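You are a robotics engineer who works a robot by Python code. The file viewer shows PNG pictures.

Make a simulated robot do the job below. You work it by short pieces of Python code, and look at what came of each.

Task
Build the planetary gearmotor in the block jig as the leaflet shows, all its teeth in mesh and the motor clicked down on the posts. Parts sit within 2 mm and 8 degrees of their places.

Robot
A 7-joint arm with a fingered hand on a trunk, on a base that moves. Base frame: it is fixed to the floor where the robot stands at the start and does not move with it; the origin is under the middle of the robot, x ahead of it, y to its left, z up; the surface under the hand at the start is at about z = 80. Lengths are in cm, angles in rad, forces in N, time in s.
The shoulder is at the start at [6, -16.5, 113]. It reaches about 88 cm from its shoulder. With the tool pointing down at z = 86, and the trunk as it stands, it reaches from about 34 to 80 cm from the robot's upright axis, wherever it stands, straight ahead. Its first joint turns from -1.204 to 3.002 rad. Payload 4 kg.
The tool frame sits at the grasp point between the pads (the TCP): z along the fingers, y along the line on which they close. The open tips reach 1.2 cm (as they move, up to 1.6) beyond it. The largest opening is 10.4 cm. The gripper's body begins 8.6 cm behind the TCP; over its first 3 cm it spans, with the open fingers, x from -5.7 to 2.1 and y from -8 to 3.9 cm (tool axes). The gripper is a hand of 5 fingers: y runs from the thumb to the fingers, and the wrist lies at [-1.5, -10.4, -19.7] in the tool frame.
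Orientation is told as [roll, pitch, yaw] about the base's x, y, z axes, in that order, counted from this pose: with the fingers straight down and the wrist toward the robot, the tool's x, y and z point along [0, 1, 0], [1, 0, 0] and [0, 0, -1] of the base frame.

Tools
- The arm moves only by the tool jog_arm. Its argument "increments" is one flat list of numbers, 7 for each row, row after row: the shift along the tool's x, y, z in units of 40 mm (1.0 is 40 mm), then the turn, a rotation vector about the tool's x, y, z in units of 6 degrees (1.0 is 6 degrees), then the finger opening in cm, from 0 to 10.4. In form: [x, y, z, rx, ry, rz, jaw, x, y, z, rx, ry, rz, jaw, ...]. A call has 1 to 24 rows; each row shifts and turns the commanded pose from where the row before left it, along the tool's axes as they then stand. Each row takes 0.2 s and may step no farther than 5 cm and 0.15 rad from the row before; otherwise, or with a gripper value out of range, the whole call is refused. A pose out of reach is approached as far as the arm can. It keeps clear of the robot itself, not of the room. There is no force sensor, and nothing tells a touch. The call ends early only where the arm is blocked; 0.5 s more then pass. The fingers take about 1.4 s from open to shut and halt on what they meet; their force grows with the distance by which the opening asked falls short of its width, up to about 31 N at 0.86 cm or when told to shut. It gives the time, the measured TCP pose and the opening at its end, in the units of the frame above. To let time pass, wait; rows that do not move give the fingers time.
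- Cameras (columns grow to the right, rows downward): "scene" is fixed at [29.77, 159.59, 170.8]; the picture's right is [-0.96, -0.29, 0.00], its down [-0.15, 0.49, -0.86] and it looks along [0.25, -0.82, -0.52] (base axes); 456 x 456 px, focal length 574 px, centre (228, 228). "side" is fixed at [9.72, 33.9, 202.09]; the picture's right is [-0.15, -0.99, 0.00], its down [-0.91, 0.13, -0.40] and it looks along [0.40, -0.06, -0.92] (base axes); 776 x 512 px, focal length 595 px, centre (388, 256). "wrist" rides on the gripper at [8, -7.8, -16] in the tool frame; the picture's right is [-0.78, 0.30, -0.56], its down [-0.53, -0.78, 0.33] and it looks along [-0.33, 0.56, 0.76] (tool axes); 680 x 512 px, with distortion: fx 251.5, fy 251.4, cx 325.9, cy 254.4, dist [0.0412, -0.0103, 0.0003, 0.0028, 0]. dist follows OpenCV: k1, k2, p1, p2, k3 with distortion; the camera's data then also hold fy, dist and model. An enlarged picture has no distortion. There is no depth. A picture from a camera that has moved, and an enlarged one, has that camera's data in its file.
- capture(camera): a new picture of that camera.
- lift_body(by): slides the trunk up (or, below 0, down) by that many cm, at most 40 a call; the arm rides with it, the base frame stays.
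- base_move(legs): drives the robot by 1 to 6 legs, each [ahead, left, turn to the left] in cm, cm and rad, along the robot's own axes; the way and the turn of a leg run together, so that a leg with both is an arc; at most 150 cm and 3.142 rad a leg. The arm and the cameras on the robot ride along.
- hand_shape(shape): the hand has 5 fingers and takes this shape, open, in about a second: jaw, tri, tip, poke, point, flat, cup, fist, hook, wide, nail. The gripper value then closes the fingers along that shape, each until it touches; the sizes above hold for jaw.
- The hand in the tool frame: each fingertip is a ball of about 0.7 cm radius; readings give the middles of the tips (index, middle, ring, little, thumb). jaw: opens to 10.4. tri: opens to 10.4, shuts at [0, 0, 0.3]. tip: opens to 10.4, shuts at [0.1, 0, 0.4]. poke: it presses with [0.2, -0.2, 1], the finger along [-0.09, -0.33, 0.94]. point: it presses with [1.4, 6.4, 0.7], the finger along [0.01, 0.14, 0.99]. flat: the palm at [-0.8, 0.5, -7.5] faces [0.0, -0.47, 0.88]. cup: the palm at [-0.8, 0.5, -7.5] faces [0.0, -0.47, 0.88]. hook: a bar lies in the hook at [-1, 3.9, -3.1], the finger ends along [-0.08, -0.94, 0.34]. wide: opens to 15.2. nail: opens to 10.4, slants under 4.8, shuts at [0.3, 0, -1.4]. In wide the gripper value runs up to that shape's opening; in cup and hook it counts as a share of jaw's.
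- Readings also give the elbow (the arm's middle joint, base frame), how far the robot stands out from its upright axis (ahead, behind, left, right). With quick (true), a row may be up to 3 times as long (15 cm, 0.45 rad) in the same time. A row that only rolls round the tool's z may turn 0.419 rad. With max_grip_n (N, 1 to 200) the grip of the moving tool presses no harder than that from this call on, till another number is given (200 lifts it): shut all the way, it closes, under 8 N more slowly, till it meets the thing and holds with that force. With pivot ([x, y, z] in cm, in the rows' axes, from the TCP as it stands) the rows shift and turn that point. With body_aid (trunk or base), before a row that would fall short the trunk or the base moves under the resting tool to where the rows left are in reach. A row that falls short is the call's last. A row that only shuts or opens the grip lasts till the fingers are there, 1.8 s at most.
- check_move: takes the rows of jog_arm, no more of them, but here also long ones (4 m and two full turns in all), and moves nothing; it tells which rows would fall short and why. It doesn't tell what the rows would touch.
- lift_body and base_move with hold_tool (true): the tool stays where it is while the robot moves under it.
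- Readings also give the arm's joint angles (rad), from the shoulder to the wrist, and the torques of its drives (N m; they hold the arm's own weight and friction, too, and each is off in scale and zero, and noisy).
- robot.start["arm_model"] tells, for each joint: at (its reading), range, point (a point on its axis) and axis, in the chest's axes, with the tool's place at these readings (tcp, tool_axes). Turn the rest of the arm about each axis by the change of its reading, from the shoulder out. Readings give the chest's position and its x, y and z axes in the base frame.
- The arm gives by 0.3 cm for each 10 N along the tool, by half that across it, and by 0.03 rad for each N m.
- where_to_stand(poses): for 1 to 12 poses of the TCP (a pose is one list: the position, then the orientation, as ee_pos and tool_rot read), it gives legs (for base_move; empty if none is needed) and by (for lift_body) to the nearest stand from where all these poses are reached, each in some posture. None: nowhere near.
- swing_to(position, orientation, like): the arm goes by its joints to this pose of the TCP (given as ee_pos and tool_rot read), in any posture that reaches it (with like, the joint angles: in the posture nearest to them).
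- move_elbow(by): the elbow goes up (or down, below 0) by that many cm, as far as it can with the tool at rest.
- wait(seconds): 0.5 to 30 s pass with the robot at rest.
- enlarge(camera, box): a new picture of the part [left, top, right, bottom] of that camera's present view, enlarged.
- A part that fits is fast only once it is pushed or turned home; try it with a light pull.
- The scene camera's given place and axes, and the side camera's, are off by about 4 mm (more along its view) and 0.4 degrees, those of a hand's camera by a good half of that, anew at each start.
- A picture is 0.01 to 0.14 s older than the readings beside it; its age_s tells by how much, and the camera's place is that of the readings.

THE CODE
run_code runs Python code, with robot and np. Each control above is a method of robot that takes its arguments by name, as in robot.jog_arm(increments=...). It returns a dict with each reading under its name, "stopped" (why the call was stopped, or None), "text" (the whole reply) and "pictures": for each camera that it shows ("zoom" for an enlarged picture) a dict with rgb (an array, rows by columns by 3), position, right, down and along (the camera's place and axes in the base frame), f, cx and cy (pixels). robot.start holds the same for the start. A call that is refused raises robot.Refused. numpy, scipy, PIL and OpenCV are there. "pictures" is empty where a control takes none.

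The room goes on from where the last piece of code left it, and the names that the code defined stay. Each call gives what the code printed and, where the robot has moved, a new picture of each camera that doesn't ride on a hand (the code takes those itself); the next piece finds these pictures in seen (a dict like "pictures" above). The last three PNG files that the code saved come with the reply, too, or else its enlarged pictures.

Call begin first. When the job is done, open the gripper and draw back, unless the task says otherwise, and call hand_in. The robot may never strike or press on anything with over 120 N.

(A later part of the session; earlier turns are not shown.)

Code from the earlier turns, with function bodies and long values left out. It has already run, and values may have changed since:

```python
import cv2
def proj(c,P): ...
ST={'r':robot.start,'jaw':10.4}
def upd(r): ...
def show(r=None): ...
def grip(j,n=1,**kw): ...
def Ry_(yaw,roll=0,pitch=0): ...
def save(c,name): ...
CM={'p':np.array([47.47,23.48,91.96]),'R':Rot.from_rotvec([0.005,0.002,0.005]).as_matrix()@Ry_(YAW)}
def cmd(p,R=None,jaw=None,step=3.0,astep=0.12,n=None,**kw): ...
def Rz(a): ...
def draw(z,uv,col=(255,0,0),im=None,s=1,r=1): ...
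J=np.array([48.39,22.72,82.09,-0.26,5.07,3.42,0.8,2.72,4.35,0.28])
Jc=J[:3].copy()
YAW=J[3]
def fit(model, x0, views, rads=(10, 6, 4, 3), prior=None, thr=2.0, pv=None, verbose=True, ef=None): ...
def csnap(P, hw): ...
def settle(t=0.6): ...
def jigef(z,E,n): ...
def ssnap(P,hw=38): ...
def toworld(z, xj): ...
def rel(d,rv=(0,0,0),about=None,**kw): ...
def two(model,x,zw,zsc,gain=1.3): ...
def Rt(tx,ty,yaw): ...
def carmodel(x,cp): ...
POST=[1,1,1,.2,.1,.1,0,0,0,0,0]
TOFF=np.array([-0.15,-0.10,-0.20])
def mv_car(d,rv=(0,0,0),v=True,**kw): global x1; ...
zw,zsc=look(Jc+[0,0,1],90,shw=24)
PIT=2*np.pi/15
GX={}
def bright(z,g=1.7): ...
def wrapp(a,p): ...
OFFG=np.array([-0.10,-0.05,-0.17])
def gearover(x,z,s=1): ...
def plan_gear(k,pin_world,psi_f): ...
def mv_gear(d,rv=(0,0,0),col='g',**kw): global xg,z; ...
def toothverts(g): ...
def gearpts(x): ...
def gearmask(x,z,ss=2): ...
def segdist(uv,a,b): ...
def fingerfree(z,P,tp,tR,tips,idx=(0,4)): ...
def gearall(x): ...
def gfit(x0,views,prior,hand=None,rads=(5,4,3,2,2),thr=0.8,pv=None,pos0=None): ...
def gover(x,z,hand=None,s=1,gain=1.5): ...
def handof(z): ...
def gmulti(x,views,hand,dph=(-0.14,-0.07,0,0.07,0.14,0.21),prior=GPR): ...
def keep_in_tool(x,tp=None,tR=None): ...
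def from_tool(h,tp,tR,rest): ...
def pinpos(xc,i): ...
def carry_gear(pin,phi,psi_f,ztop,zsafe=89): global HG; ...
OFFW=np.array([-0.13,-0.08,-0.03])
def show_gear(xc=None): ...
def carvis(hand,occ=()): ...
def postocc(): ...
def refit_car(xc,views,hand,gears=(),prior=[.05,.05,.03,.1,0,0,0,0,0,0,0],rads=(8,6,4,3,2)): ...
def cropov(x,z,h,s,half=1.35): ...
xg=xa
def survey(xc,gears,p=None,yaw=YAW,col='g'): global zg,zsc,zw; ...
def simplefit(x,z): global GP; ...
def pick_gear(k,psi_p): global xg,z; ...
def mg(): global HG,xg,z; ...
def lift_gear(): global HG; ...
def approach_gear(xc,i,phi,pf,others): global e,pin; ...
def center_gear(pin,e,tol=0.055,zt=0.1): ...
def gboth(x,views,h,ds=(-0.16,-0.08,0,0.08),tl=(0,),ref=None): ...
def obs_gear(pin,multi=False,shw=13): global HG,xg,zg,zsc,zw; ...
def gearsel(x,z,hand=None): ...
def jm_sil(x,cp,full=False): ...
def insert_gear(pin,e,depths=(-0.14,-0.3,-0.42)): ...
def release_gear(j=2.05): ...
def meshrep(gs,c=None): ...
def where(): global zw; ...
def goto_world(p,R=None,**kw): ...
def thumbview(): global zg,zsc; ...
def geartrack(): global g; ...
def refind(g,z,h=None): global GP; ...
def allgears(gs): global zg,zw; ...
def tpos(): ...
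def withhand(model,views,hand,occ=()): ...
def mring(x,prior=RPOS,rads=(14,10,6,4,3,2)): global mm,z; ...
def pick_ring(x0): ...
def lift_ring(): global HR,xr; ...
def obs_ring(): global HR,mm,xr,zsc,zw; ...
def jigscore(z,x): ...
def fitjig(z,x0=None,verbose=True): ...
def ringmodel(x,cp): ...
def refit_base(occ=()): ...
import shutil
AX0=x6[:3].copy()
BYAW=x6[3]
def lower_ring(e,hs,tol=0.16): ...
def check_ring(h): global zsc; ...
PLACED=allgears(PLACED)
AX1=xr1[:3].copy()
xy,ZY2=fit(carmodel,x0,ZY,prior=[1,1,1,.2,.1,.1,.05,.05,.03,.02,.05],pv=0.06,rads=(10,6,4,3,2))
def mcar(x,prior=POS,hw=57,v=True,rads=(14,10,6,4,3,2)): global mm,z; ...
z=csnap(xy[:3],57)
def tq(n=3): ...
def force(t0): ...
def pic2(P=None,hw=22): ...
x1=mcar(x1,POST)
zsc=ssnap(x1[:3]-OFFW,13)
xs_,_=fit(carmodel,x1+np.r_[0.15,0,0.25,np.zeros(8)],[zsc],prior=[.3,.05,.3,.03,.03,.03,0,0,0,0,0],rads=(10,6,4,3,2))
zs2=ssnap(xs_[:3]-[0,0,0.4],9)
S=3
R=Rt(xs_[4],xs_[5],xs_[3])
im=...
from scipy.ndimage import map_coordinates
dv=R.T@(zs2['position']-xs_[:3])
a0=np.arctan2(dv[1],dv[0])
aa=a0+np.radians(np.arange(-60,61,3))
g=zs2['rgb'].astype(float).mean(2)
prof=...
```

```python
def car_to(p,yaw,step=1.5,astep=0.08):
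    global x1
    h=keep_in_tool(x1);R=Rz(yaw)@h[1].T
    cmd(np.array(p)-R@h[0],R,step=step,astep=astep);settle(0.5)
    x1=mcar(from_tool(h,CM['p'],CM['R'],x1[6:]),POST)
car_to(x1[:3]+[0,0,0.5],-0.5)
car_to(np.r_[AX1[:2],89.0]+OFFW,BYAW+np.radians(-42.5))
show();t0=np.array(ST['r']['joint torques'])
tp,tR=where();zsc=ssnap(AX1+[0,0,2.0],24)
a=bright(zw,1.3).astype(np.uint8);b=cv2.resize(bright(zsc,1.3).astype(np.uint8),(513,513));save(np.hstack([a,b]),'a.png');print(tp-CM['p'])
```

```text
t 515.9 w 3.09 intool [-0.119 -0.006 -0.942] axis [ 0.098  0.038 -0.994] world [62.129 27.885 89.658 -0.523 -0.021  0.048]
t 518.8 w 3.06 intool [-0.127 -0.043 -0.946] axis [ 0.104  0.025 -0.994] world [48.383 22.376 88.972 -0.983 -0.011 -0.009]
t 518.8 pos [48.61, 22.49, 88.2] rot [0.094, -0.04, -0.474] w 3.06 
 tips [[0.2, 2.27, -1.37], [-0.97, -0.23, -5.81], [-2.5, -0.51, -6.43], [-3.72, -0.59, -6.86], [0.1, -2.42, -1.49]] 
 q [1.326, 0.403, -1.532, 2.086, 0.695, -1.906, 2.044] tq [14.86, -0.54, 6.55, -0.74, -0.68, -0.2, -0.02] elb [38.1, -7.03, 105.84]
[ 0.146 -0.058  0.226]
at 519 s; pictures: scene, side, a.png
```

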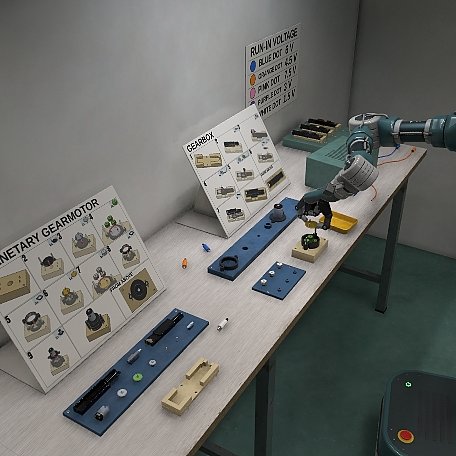

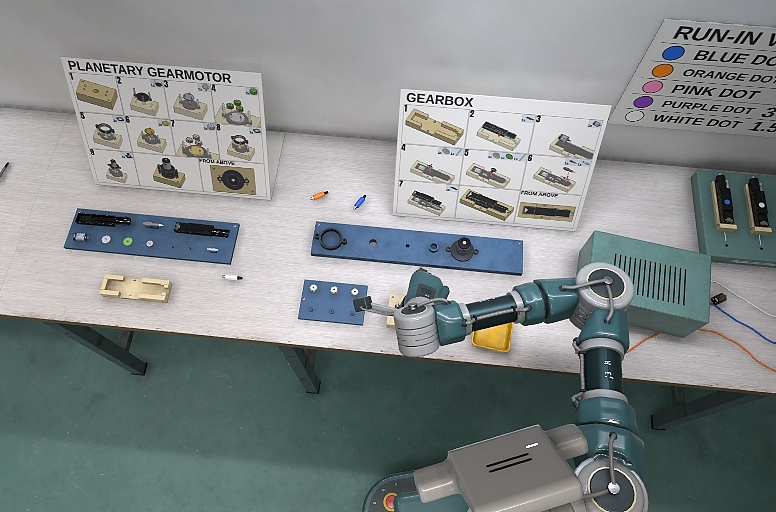

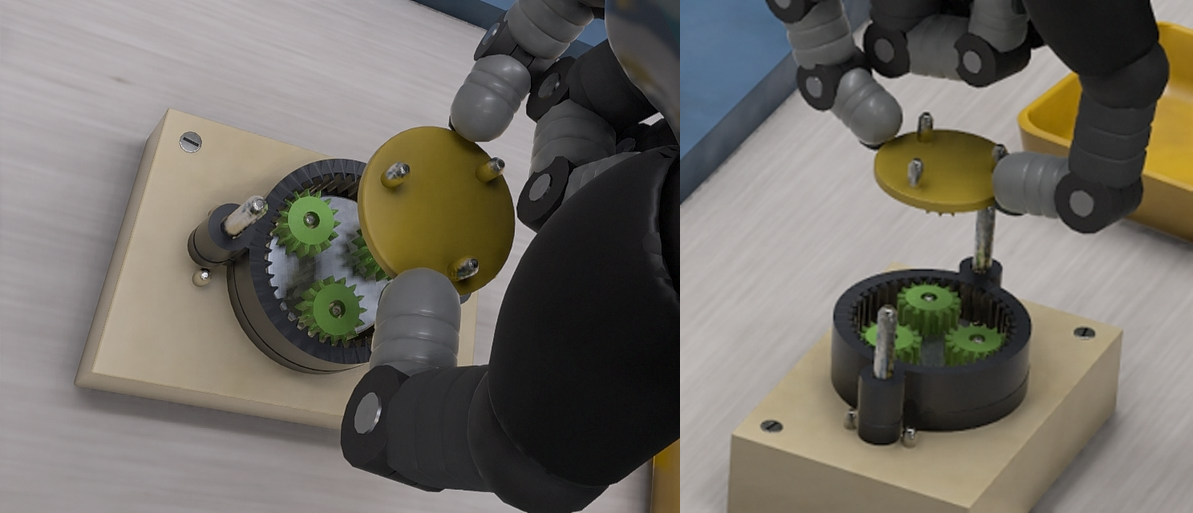

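```python
print([g[:4] for g in PLACED])
vis=[g for g in PLACED if np.degrees(wrapp(np.arctan2(*(g[:2]-AX1[:2])[::-1])-BYAW+1.09,2*np.pi))**2>400]
print(len(vis))
zg=toworld(csnap(AX1+OFFW,45),ST['xj']);h=handof(zg)
r=[refind(x,zg,h) for x in vis];gs=[a for a,b in r]
im=bright(zg,1.3).astype(np.uint8)
for x,q in r:
    im=draw(zg,proj(zg,gearall(x)[0][gearsel(x,zg,h)[0]]),im=im,r=0.6)
    d=x[:3]-AX1;th=np.arctan2(d[1],d[0])
    # sun tooth phase that fits this planet: gap of planet at angle th+pi+g  -> sun tooth at th-g*15/12
    g=wrapp(x[3]+PIT/2-(th+np.pi),PIT)
    print(x[:4],q,'r',np.hypot(*d[:2]),'th',np.degrees(th-BYAW),'sun phase rel BYAW',np.degrees(wrapp(th-1.25*g-BYAW,np.pi/6)))
save(im,'a.png')
```

```text
[array([47.286, 22.838, 84.443,  0.035]), array([48.855, 21.15 , 84.423,  0.422]), array([49.518, 23.351, 84.459, -0.382])]
2
[47.289 22.845 84.429  0.037] 0.6117216117216118 r 1.322198275376906 th 176.6605383496756 sun phase rel BYAW -12.844976335284406
[49.516 23.37  84.451 -0.378] 0.6037037037037037 r 1.336036870756204 th 57.879244033785305 sun phase rel BYAW -10.435617649185714
at 519 s; pictures: a.png
```

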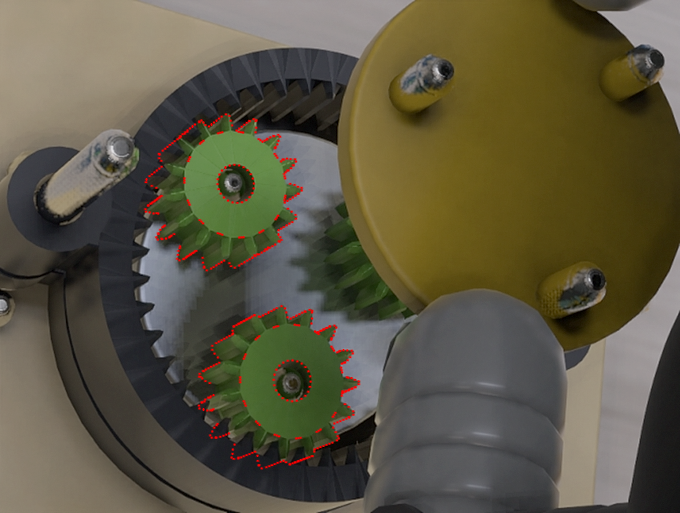

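```python
def nailvis(model,views,tp,tR):
    tips=np.array(ST['r']['fingertips'])
    def m(x,cp):
        r=model(x,cp);P,T=r[:2];z=min(views,key=lambda v:np.linalg.norm(v['position']-cp));ok=np.ones(len(P),bool);uv=proj(z,P)
        for i,rr,dd in [(0,0.8,[0,1.6,-0.9]),(4,0.9,[0,-1.8,-0.3])]:
            A=tp+tR@(tips[i]+TOFF);B=A+tR@np.array(dd,float);ua,ub=proj(z,[A,B]);ok&=segdist(uv,ua,ub)>rr*z['f']/np.linalg.norm(A-cp)
        for A,B,rr in postocc():
            ua,ub=proj(z,[A,B]);ok&=segdist(uv,ua,ub)>rr*z['f']/np.linalg.norm(B-cp)
        return P,T,np.zeros(len(P)),ok
    return m
HY=keep_in_tool(x1)
def obs_car():
    global xy,HY,zg,zsc,mm
    tp,tR=where();zg=toworld(csnap(CM['p']+[0,0,0.3],62),ST['xj']);zsc=ssnap(tp+[0,0,0.0],17)
    x=from_tool(HY,tp,tR,x1[6:]);mm=nailvis(carmodel,[zg,zsc],tp,tR)
    xw,_=fit(mm,x,[zg],prior=[.3,.3,.2,.1,.05,.05,0,0,0,0,0],rads=(10,6,4,3,2),thr=1.5,verbose=False)
    xy,_=fit(mm,xw,[zg,zsc],prior=[.2,.2,.2,.05,.05,.05,0,0,0,0,0],rads=(8,6,4,3,2),thr=1.5,verbose=False);HY=keep_in_tool(xy,tp,tR)
    b=xy[:3]-Rt(xy[4],xy[5],0)[:,2]*1.14-np.r_[AX1[:2],84.45]
    print('sun bottom err',b,'top z %.3f'%xy[2],'pins deg %.1f'%np.degrees(xy[3]-BYAW),'tilt',xy[4:6],'intool',HY[0],'wrist-only diff',(xw-xy)[:3],'w',ST['r']['width'],'F',force(t0))
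    two(mm,xy,zg,zsc,1.3);return b
e=obs_car()
rel(np.r_[-e[:2],1.0-e[2]],step=0.8);settle(0.5);e=obs_car()
```

```text
sun bottom err [-0.037 -0.102  3.666] top z 89.256 pins deg -42.2 tilt [-0.009 -0.005] intool [-0.096 -0.08  -1.012] wrist-only diff [ 0.025 -0.039 -0.07 ] w 3.06 F [-0. -0. -0.]
sun bottom err [ 0.095 -0.018  0.928] top z 86.518 pins deg -41.8 tilt [-0.009 -0.007] intool [-0.098 -0.077 -1.006] wrist-only diff [ 0.003 -0.004 -0.007] w 3.06 F [ 0.481  0.012 -0.491]
at 520 s; pictures: scene, side, a.png
```

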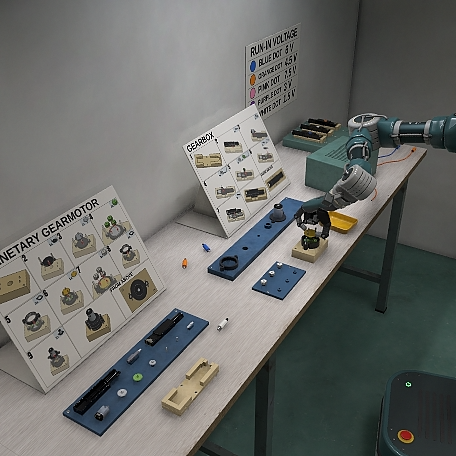

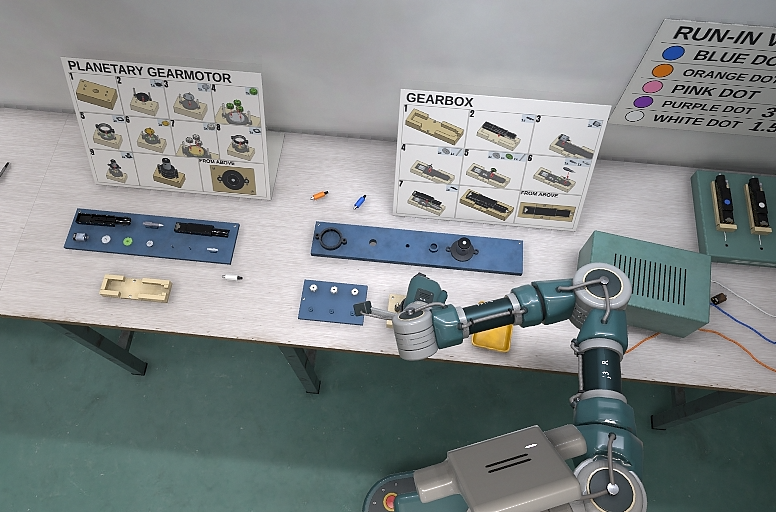

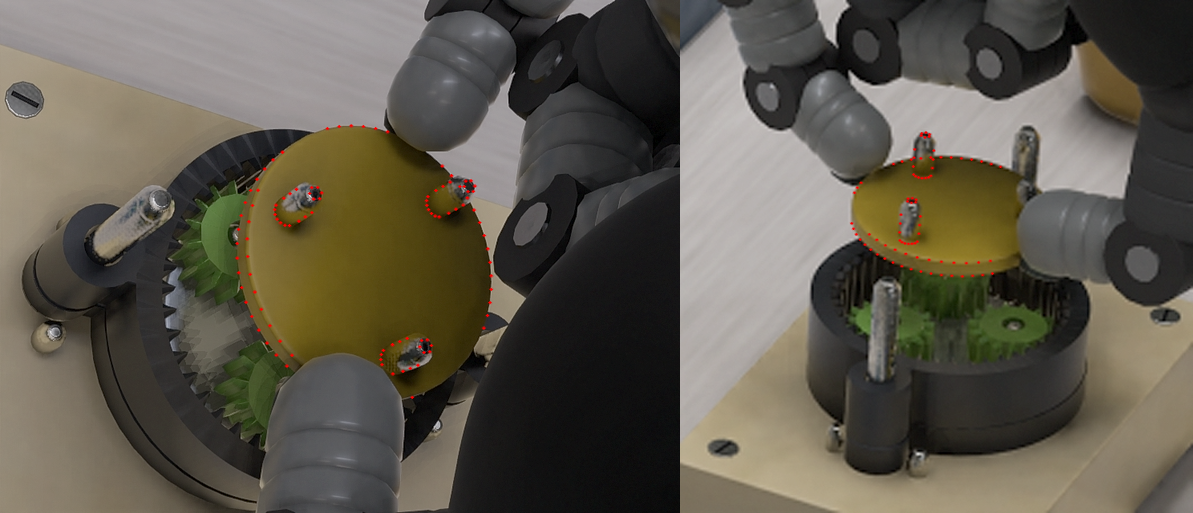

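```python
t0=np.array(ST['r']['joint torques'])
rel(np.r_[-0.8*e[:2],0.4-e[2]],rv=[0.005,0.005,-0.012],about=[0,0,0],step=0.25);settle(0.5);e=obs_car()
rel(np.r_[-0.7*e[:2],0.1-e[2]],step=0.15);settle(0.5);e=obs_car()
for i in range(3):
    if np.hypot(*e[:2])<0.04: break
    rel(np.r_[-0.7*e[:2],0]);settle(0.5);e=obs_car()
```

```text
sun bottom err [-0.039  0.054  0.469] top z 86.059 pins deg -42.4 tilt [-0.007 -0.002] intool [-0.088 -0.082 -1.022] wrist-only diff [ 0.019 -0.029 -0.052] w 3.06 F [-0.016  0.024  0.219]
sun bottom err [ 0.014 -0.043  0.122] top z 85.712 pins deg -42.4 tilt [-0.003 -0.003] intool [-0.083 -0.089 -1.032] wrist-only diff [ 0.01  -0.015 -0.026] w 3.06 F [ 0.315  0.163 -0.319]
sun bottom err [ 0.018 -0.037  0.128] top z 85.718 pins deg -42.5 tilt [-0.003 -0.003] intool [-0.087 -0.084 -1.025] wrist-only diff [ 0.003 -0.006 -0.009] w 3.06 F [ 0.277  0.147 -0.522]
sun bottom err [-0.052  0.053  0.092] top z 85.682 pins deg -42.6 tilt [-0.006  0.   ] intool [-0.077 -0.093 -1.043] wrist-only diff [ 0.013 -0.02  -0.035] w 3.06 F [ 0.458  0.257 -0.35 ]
sun bottom err [-0.052  0.043  0.091] top z 85.681 pins deg -42.7 tilt [-0.005  0.002] intool [-0.074 -0.099 -1.05 ] wrist-only diff [ 0.021 -0.032 -0.056] w 3.06 F [ 0.146  0.078 -0.394]
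at 526 s; pictures: scene, side, a.png
```

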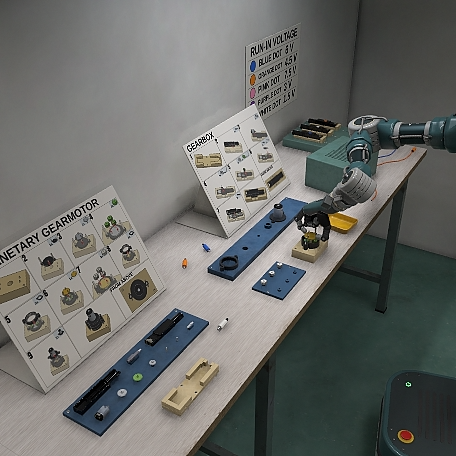

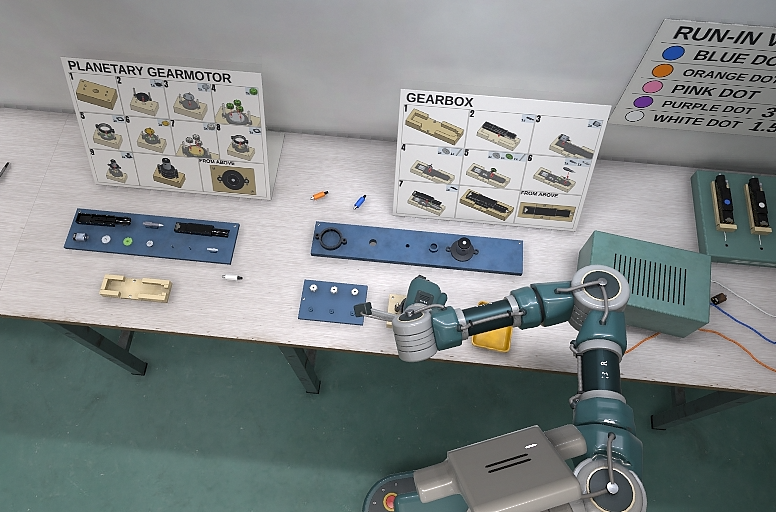

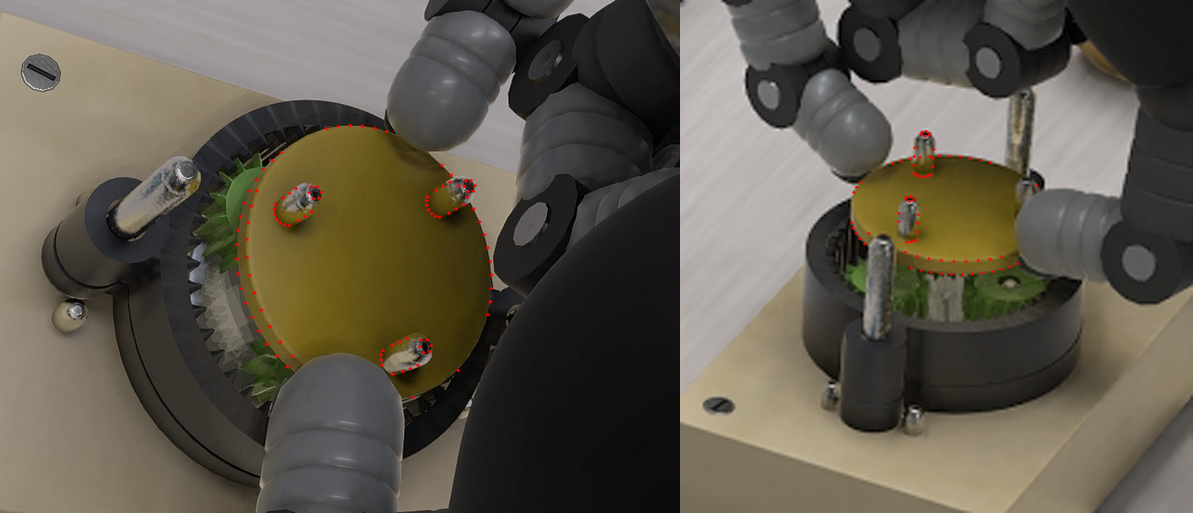

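```python
def lower_car(e,hs):
    z0=HY[0][2]
    for h in hs:
        rel(np.r_[np.clip(-0.4*e[:2],-0.04,0.04),h-e[2]],step=0.1);settle(0.5);e=obs_car()
        if e[2]-h>0.12 or abs(HY[0][2]-z0)>0.1 or np.hypot(*xy[4:6])>0.04: print('halt');return e,False
    return e,True
e,ok=lower_car(e,[-0.05,-0.18,-0.32,-0.46])
```

```text
sun bottom err [-0.005  0.018  0.017] top z 85.607 pins deg -42.8 tilt [-0.005 -0.001] intool [-0.078 -0.097 -1.048] wrist-only diff [ 0.013 -0.013 -0.019] w 3.06 F [ 0.138  0.286 -0.088]
sun bottom err [ 0.014 -0.017 -0.265] top z 85.325 pins deg -42.3 tilt [-0.006 -0.004] intool [-0.086 -0.085 -1.026] wrist-only diff [ 0.011 -0.018 -0.03 ] w 3.06 F [-0.008  0.101 -0.133]
sun bottom err [ 0.012 -0.009 -0.268] top z 85.322 pins deg -42.4 tilt [-0.005 -0.005] intool [-0.085 -0.087 -1.029] wrist-only diff [ 0.016 -0.023 -0.042] w 3.06 F [ 0.167  0.058 -0.358]
sun bottom err [ 0.097 -0.016 -0.492] top z 85.098 pins deg -42.6 tilt [-0.007 -0.004] intool [-0.074 -0.105 -1.055] wrist-only diff [ 0.019 -0.025 -0.045] w 3.05 F [-0.12   0.119  0.138]
at 532 s; pictures: scene, side, a.png
```

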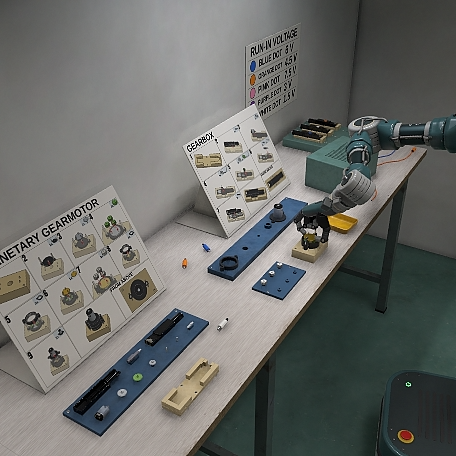

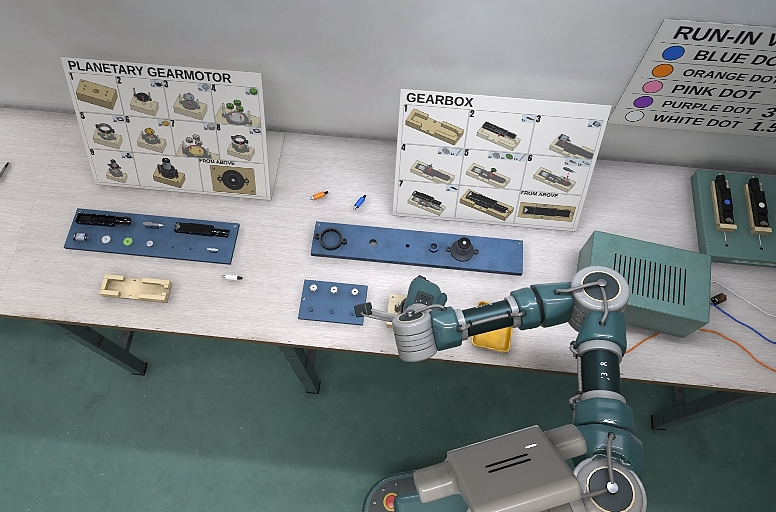

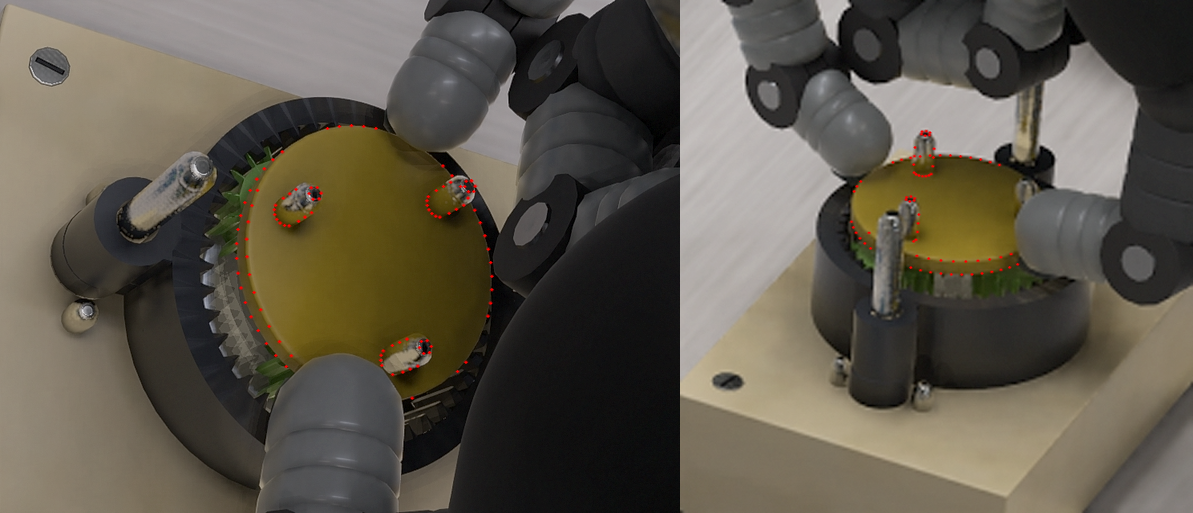

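```python
rel([-0.11,0.07,0.0],step=0.05);settle(0.5);e=obs_car();shutil.copy('a.png','b.png')
for i in range(2):
    rel([0,0,0],rv=[0,0,-0.15],about=CM['R']@HY[0],astep=0.03);settle(0.5);e=obs_car()
    if np.hypot(*xy[4:6])>0.04 or np.hypot(*(xy[:2]-Jc[:2]))>0.2: print('halt');break
print(xy[:3]-Jc)
```

```text
sun bottom err [-0.024  0.15  -0.476] top z 85.114 pins deg -42.4 tilt [-0.006 -0.007] intool [-0.077 -0.096 -1.041] wrist-only diff [ 0.02  -0.028 -0.044] w 3.05 F [ 0.143  0.085 -0.078]
Traceback (most recent call last):
  File "code80", line 11, in where
    z=csnap(Jc+[0,0,1.0],100);ST['xj']=fitjig(z,None,False);zw=toworld(z,ST['xj']);return zw['tp'],zw['tR']
                                       ~~~~~~^^^^^^^^^^^^^^
  File "code87", line 9, in fitjig
    x=fit(lambda x,cp:jm_sil(x,cp0+x[:3]-s0[:3],True),s0,[z],prior=[.15,.15,.1,.006],rads=(6,4,3,2),ef=jigef,verbose=False,thr=1.5)[0]
      ~~~^^^^^^^^^^^^^^^^^^^^^^^^^^^^^^^^^^^^^^^^^^^^^^^^^^^^^^^^^^^^^^^^^^^^^^^^^^^^^^^^^^^^^^^^^^^^^^^^^^^^^^^^^^^^^^^^^^^^^^^^^^
  File "code22", line 20, in fit
    s=least_squares(f,np.r_[x[fr],d.ravel()] if pv else x[fr],max_nfev=20,x_scale='jac')
  File "code22", line 17, in f
    E,n,ok=obs[i];e=((pj(z,Rs[i],z['position']+dd[i],model(xx,cps[i])[0])-E)*n).sum(1)[ok]/0.6
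                      ~~~~~~~~~~~~~~~~~~~~~~~~~~~~~~~~~~~~~~~~~~~~~~~~~~~^~
ValueError: operands could not be broadcast together with shapes (128,2) (152,2)
at 536 s; pictures: scene, side, a.png, b.png
```

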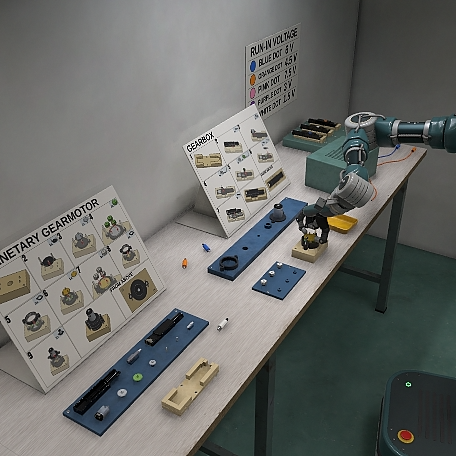

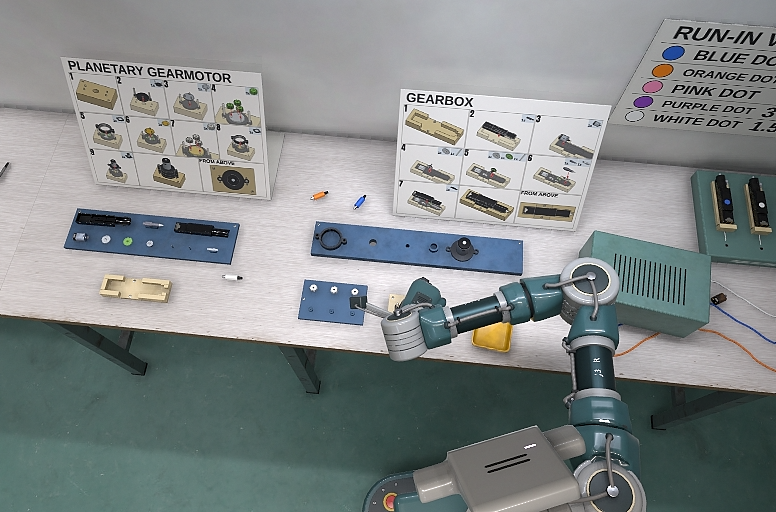

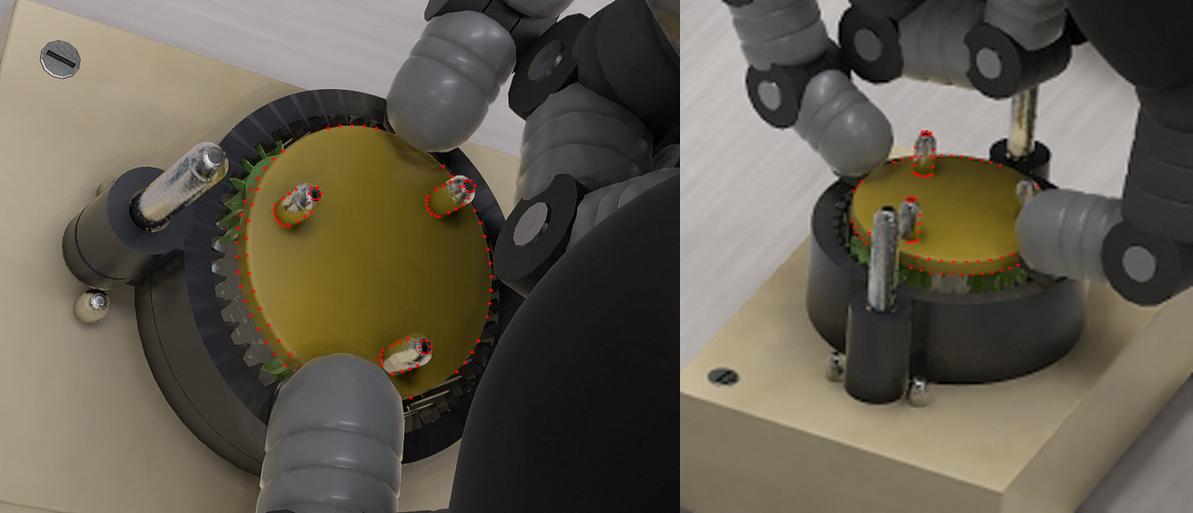

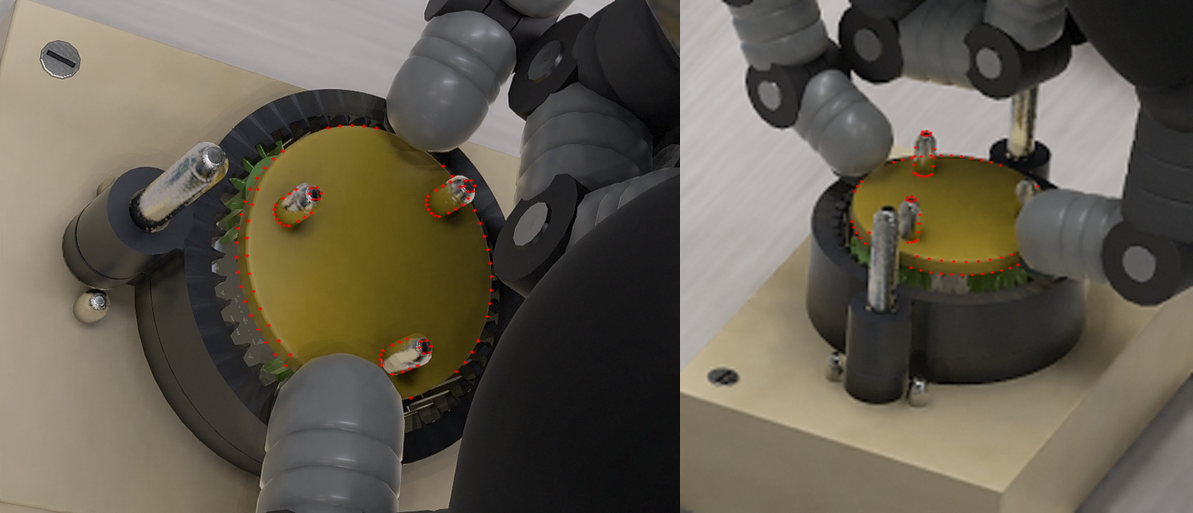

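```python
def fitjig(z,x0=None,verbose=True):
    xr_=J[:4]+np.r_[np.array(z['cp'])-z['rp'],0];cp0=z['position'];best=None
    starts=[xr_+np.r_[Rz(YAW)@d,0] for d in [(0,0,0),(.17,0,0),(-.17,0,0),(0,.17,0),(0,-.17,0)]]+[ST['xj']]
    for s0 in starts:
        x=fit(lambda x,cp:jm_sil(x,x[:3]+Rz(x[3]-s0[3])@(cp0-s0[:3]),True),s0,[z],prior=[.15,.15,.1,.006],rads=(6,4,3,2),ef=jigef,verbose=False,thr=1.5)[0]
        sc=jigscore(z,x)-15*np.linalg.norm(x[:3]-xr_[:3])
        if best is None or sc>best[0]: best=(sc,x)
    x=best[1]
    if verbose or np.abs(x-xr_)[:3].max()>0.3: print('jig',x,'vs reading',x-xr_,best[0])
    return x
HY=(HY[0],HY[1]);e=obs_car();print(xy[:3]-Jc)
```

```text
sun bottom err [-0.01   0.08  -0.434] top z 85.156 pins deg -51.3 tilt [-0.011  0.001] intool [-0.079 -0.092 -1.036] wrist-only diff [ 0.006 -0.025 -0.04 ] w 3.05 F [0.061 0.573 0.136]
[ 0.062 -0.008  2.387]
at 536 s; pictures: a.png
```

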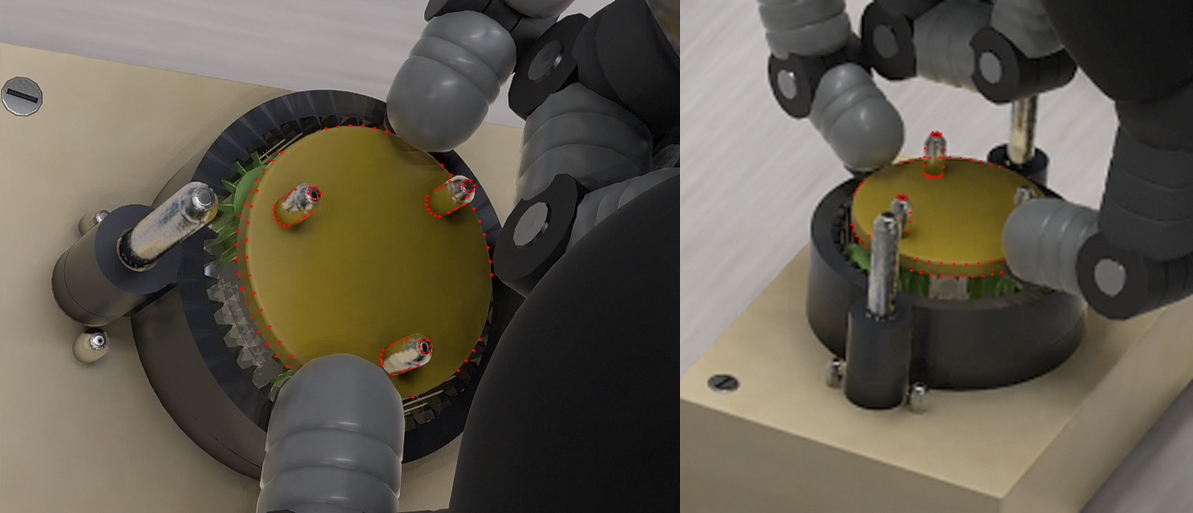

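```python
rel([-0.03,0,0],rv=[0,0,-0.15],about=CM['R']@HY[0],astep=0.03);settle(0.5);e=obs_car();print(xy[:3]-Jc)
if np.hypot(*xy[4:6])<0.04 and np.hypot(*(xy[:2]-Jc[:2]))<0.2:
    rel(np.r_[np.clip(0.5*(Jc[:2]-xy[:2]),-0.04,0.04),85.03-xy[2]],step=0.08);settle(0.5);e=obs_car();print(xy[:3]-Jc)
```

```text
sun bottom err [-0.045  0.073 -0.496] top z 85.094 pins deg -59.6 tilt [-0.008 -0.004] intool [-0.066 -0.105 -1.051] wrist-only diff [ 0.004 -0.036 -0.056] w 3.05 F [ 0.415  1.292 -0.809]
[ 0.022 -0.017  2.325]
sun bottom err [-0.106  0.071 -0.543] top z 85.047 pins deg -59.6 tilt [-0.013 -0.005] intool [-0.066 -0.107 -1.05 ] wrist-only diff [ 0.002 -0.031 -0.045] w 3.05 F [ 0.085  1.417 -0.249]
[-0.04  -0.013  2.278]
at 540 s; pictures: scene, side, a.png
```

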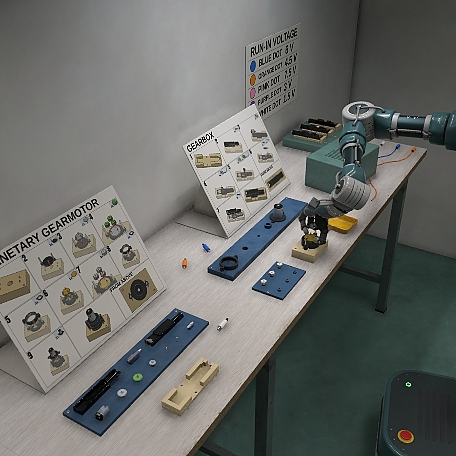

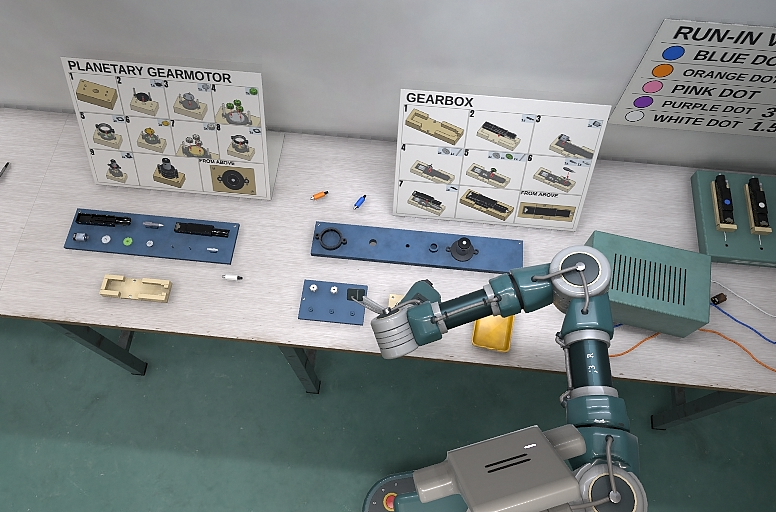

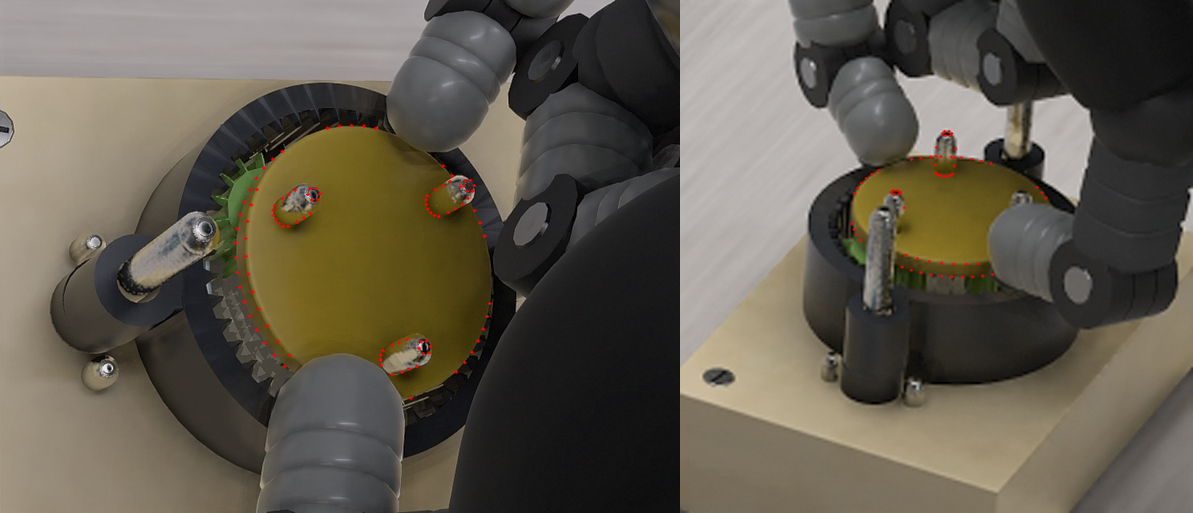

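```python
grip(3.8);settle(0.7);show();print(force(t0))
z1=csnap(CM['p']+[0,0,0.3],62);zs1=ssnap(xy[:3],17)
rel([0,0,1.5],step=0.4);rel([0,0,3.5],step=1.5)
cmd(Jc+[0.5,-3,8.0],Ry_(YAW));settle()
tp,tR=where();zg=toworld(csnap(xy[:3]+OFFW,60),ST['xj']);zsc=ssnap(xy[:3],17)
x=xy.copy();x[2]=84.85;x[4:6]=0
m=withhand(carmodel,[zg,zsc],None,postocc())
xy,_=fit(m,x,[zg,zsc],prior=[.2,.2,.2,.1,.05,.05,0,0,0,0,0],rads=(8,6,4,3,2),thr=1.5)
print(xy[:3]-Jc,np.degrees(xy[3]-BYAW));two(m,xy,zg,zsc)
save(np.hstack([bright(z1,1.3).astype(np.uint8),cv2.resize(bright(zs1,1.3).astype(np.uint8),(513,513))]),'b.png')
```

```text
t 542.1 pos [48.52, 22.64, 84.09] rot [0.099, -0.033, -0.79] w 3.64 
 tips [[0.03, 2.62, -1.33], [-0.88, -0.38, -4.75], [-2.47, -0.72, -5.66], [-3.62, -0.8, -6.12], [0.21, -2.66, -1.33]] 
 q [1.501, 0.274, -1.808, 1.95, 0.93, -1.854, 2.506] tq [15.48, -0.27, 6.22, -1.17, -0.51, -0.48, 0.0] elb [40.19, -2.97, 110.43]
[-0.077  1.367  0.021]
fit [48.434 22.519 84.889 -1.297 -0.009 -0.     1.843  0.274  1.347  0.177  0.837] sd [0.002 0.003 0.004 0.002 0.002 0.003 0.    0.    0.    0.    0.   ] rms 0.55 n [64, 47]
[-0.045 -0.028  2.12 ] -60.13043589321089
at 546 s; pictures: scene, side, a.png, b.png
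```

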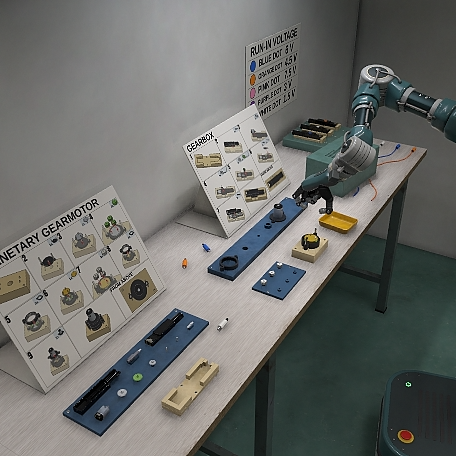

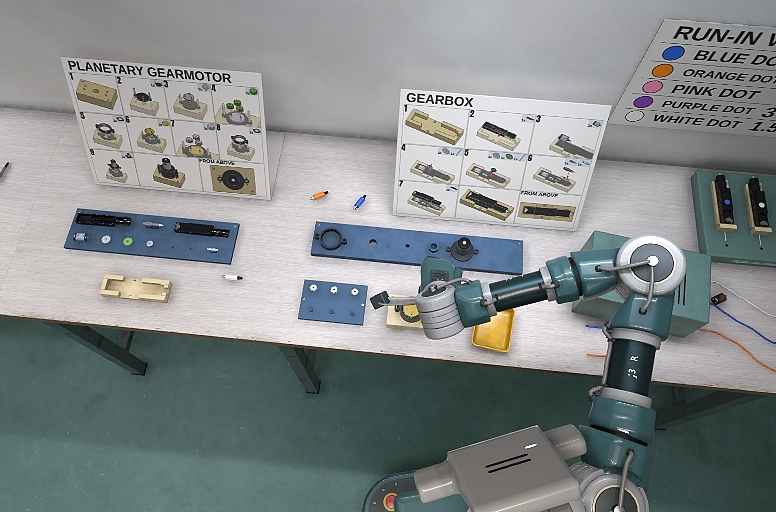

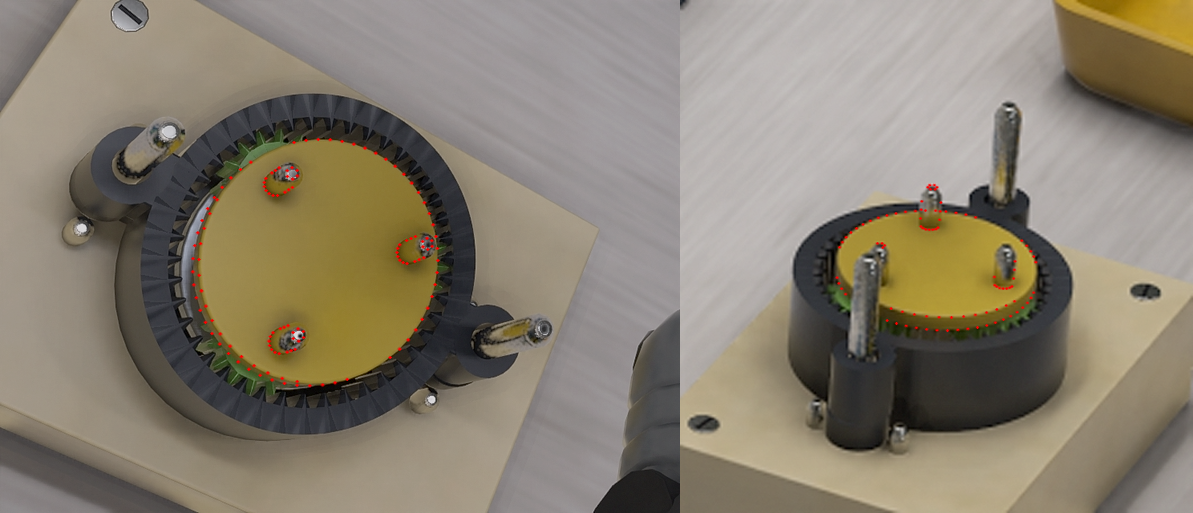

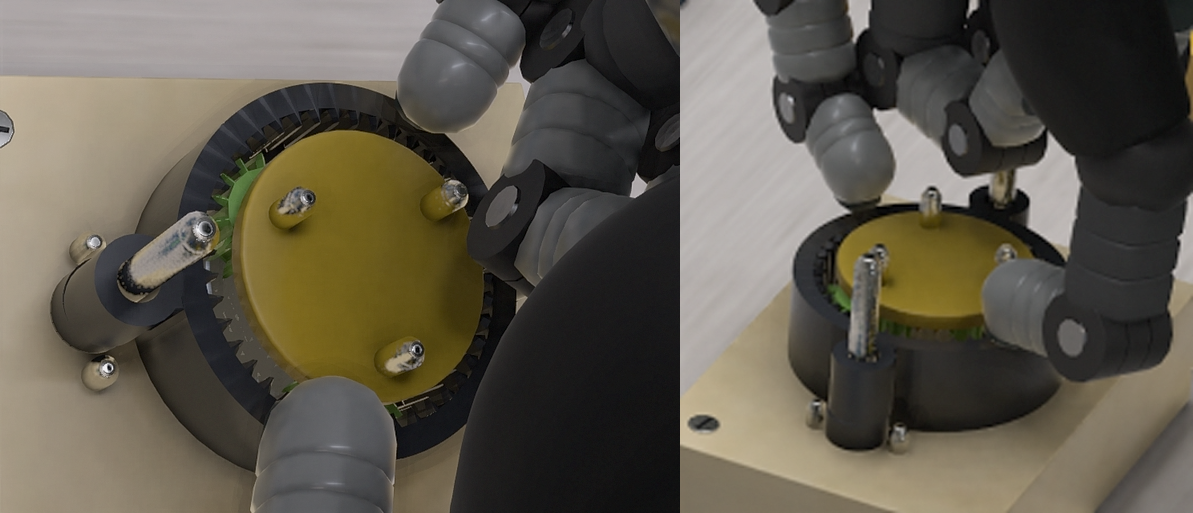

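```python
xr1b=check_ring(1.18);print(xr1b[:6])
xb,mb=refit_base();print(AX0,BYAW,OFFG,OFFW)
upd(robot.hand_shape(shape='tip'));ST['jaw']=10.4;grip(3.0);show()
print(GX)
```

```text
fit [48.494 22.503 84.591 -0.244 -0.001 -0.001  2.59   1.181  3.088  0.574  0.282] sd [0.002 0.004 0.005 0.001 0.002 0.002 0.    0.    0.    0.    0.   ] rms 0.57 n [61, 61]
[ 0.016 -0.021  1.186]
[48.494 22.503 84.591 -0.244 -0.001 -0.001]
base [48.499 22.489 83.405 -0.253]
[48.478 22.523 83.405] -0.2473487980212639 [-0.1  -0.05 -0.17] [-0.13 -0.08 -0.03]
t 549.4 pos [48.96, 19.59, 91.08] rot [0.001, 0.0, -0.257] w 3.06 
 tips [[0.04, 2.22, 0.43], [-0.88, -0.38, -4.75], [-2.54, -0.68, -5.46], [-3.62, -0.8, -6.12], [0.02, -2.32, 0.29]] 
 q [1.792, 0.489, -1.876, 2.131, 1.018, -1.527, 1.963] tq [14.68, -0.11, 6.49, -2.34, -0.67, -0.24, 0.02] elb [37.2, -10.33, 119.11]
{'g1': array([52.539, 43.609, 82.195,  0.058, -0.001,  0.006,  0.633,  0.222]), 'g2': array([51.402, 39.32 , 82.273, -0.133, -0.002,  0.002,  0.631,  0.222]), 'g3': array([50.27 , 35.   , 82.22 ,  0.094,  0.   ,  0.   ,  0.632,  0.222]), 'w1': array([57.007, 42.498, 82.208,  0.056, -0.002,  0.004,  0.633,  0.221]), 'w2': array([55.862, 38.15 , 82.226, -0.135, -0.006,  0.006,  0.632,  0.222]), 'w3': array([54.72 , 33.83 , 82.22 ,  0.092,  0.   ,  0.   ,  0.632,  0.222])}
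at 549 s; pictures: scene, side, a.png, b.png
```

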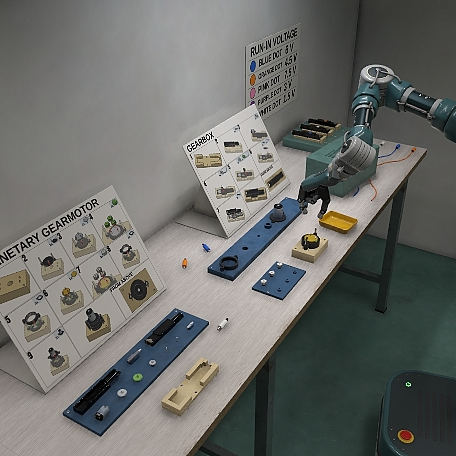

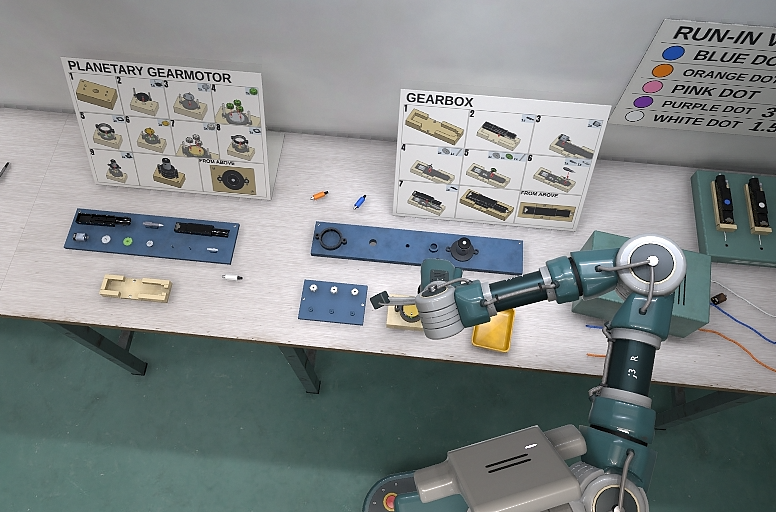

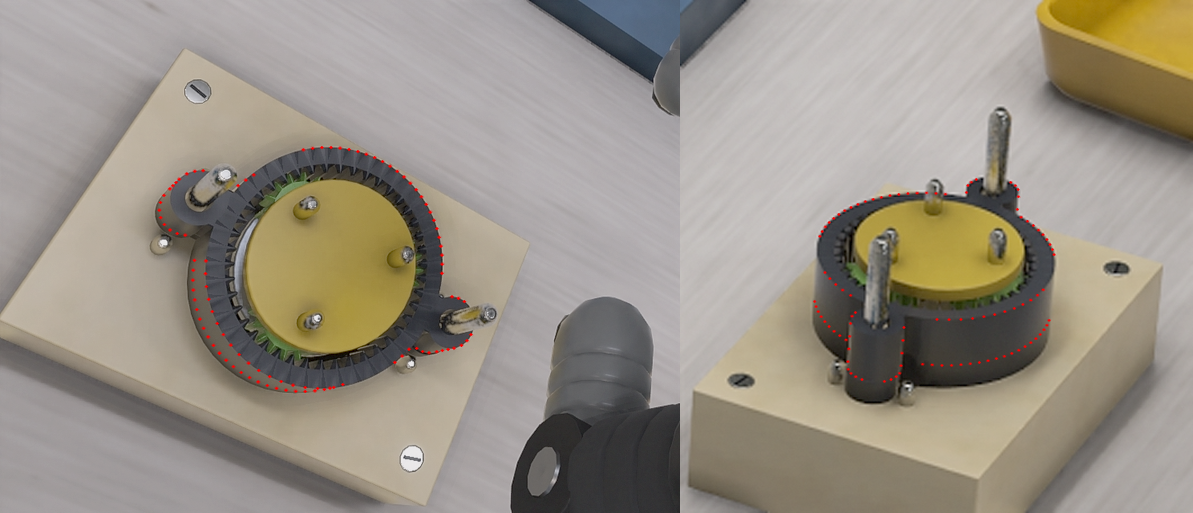

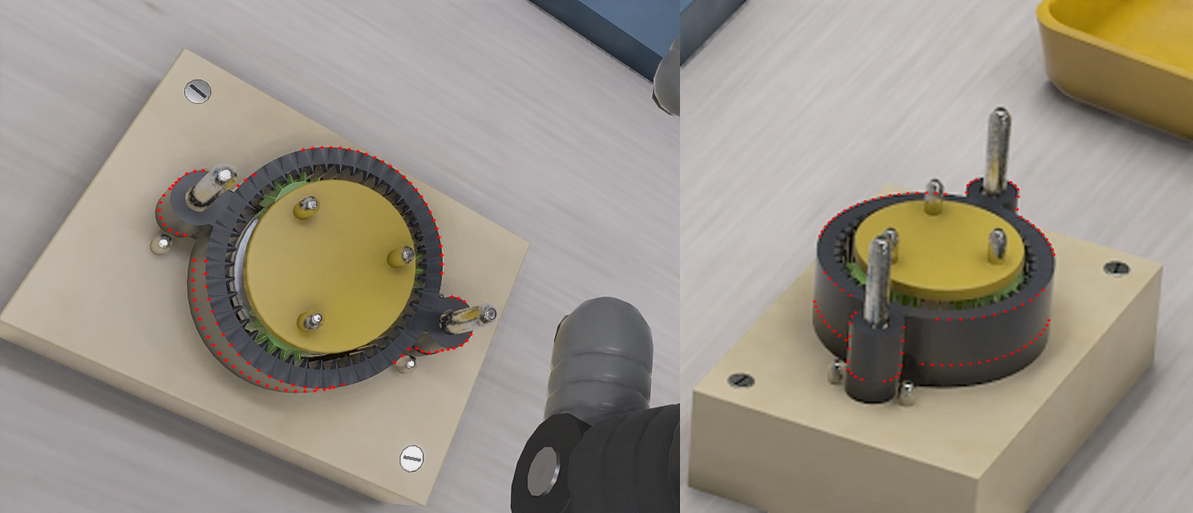

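```python
AX0=np.array([48.496,22.497,83.405]);BYAW=-0.249
xc2=xy.copy();xc2[4:6]=0
psi_p,psi_f,phi=plan_gear('w3',xc2[3]+2*2*np.pi/3,YAW);print(psi_p,psi_f,phi)
ok=pick_gear('w3',psi_p);print(ok)
save(gover(xg,z,handof(z)),'a.png')
```

```text
-0.22215926535897923 -0.35259415424262713 -5.902741175584595
far [ 0.083 -0.222  1.484] [-0.3    0.043 -0.118  0.005] 0.625
near [-0.074  0.017 -0.118] 0.591743119266055
near [-0.065 -0.059 -0.191] 0.5668202764976958
True
at 556 s; pictures: scene, side, a.png
```

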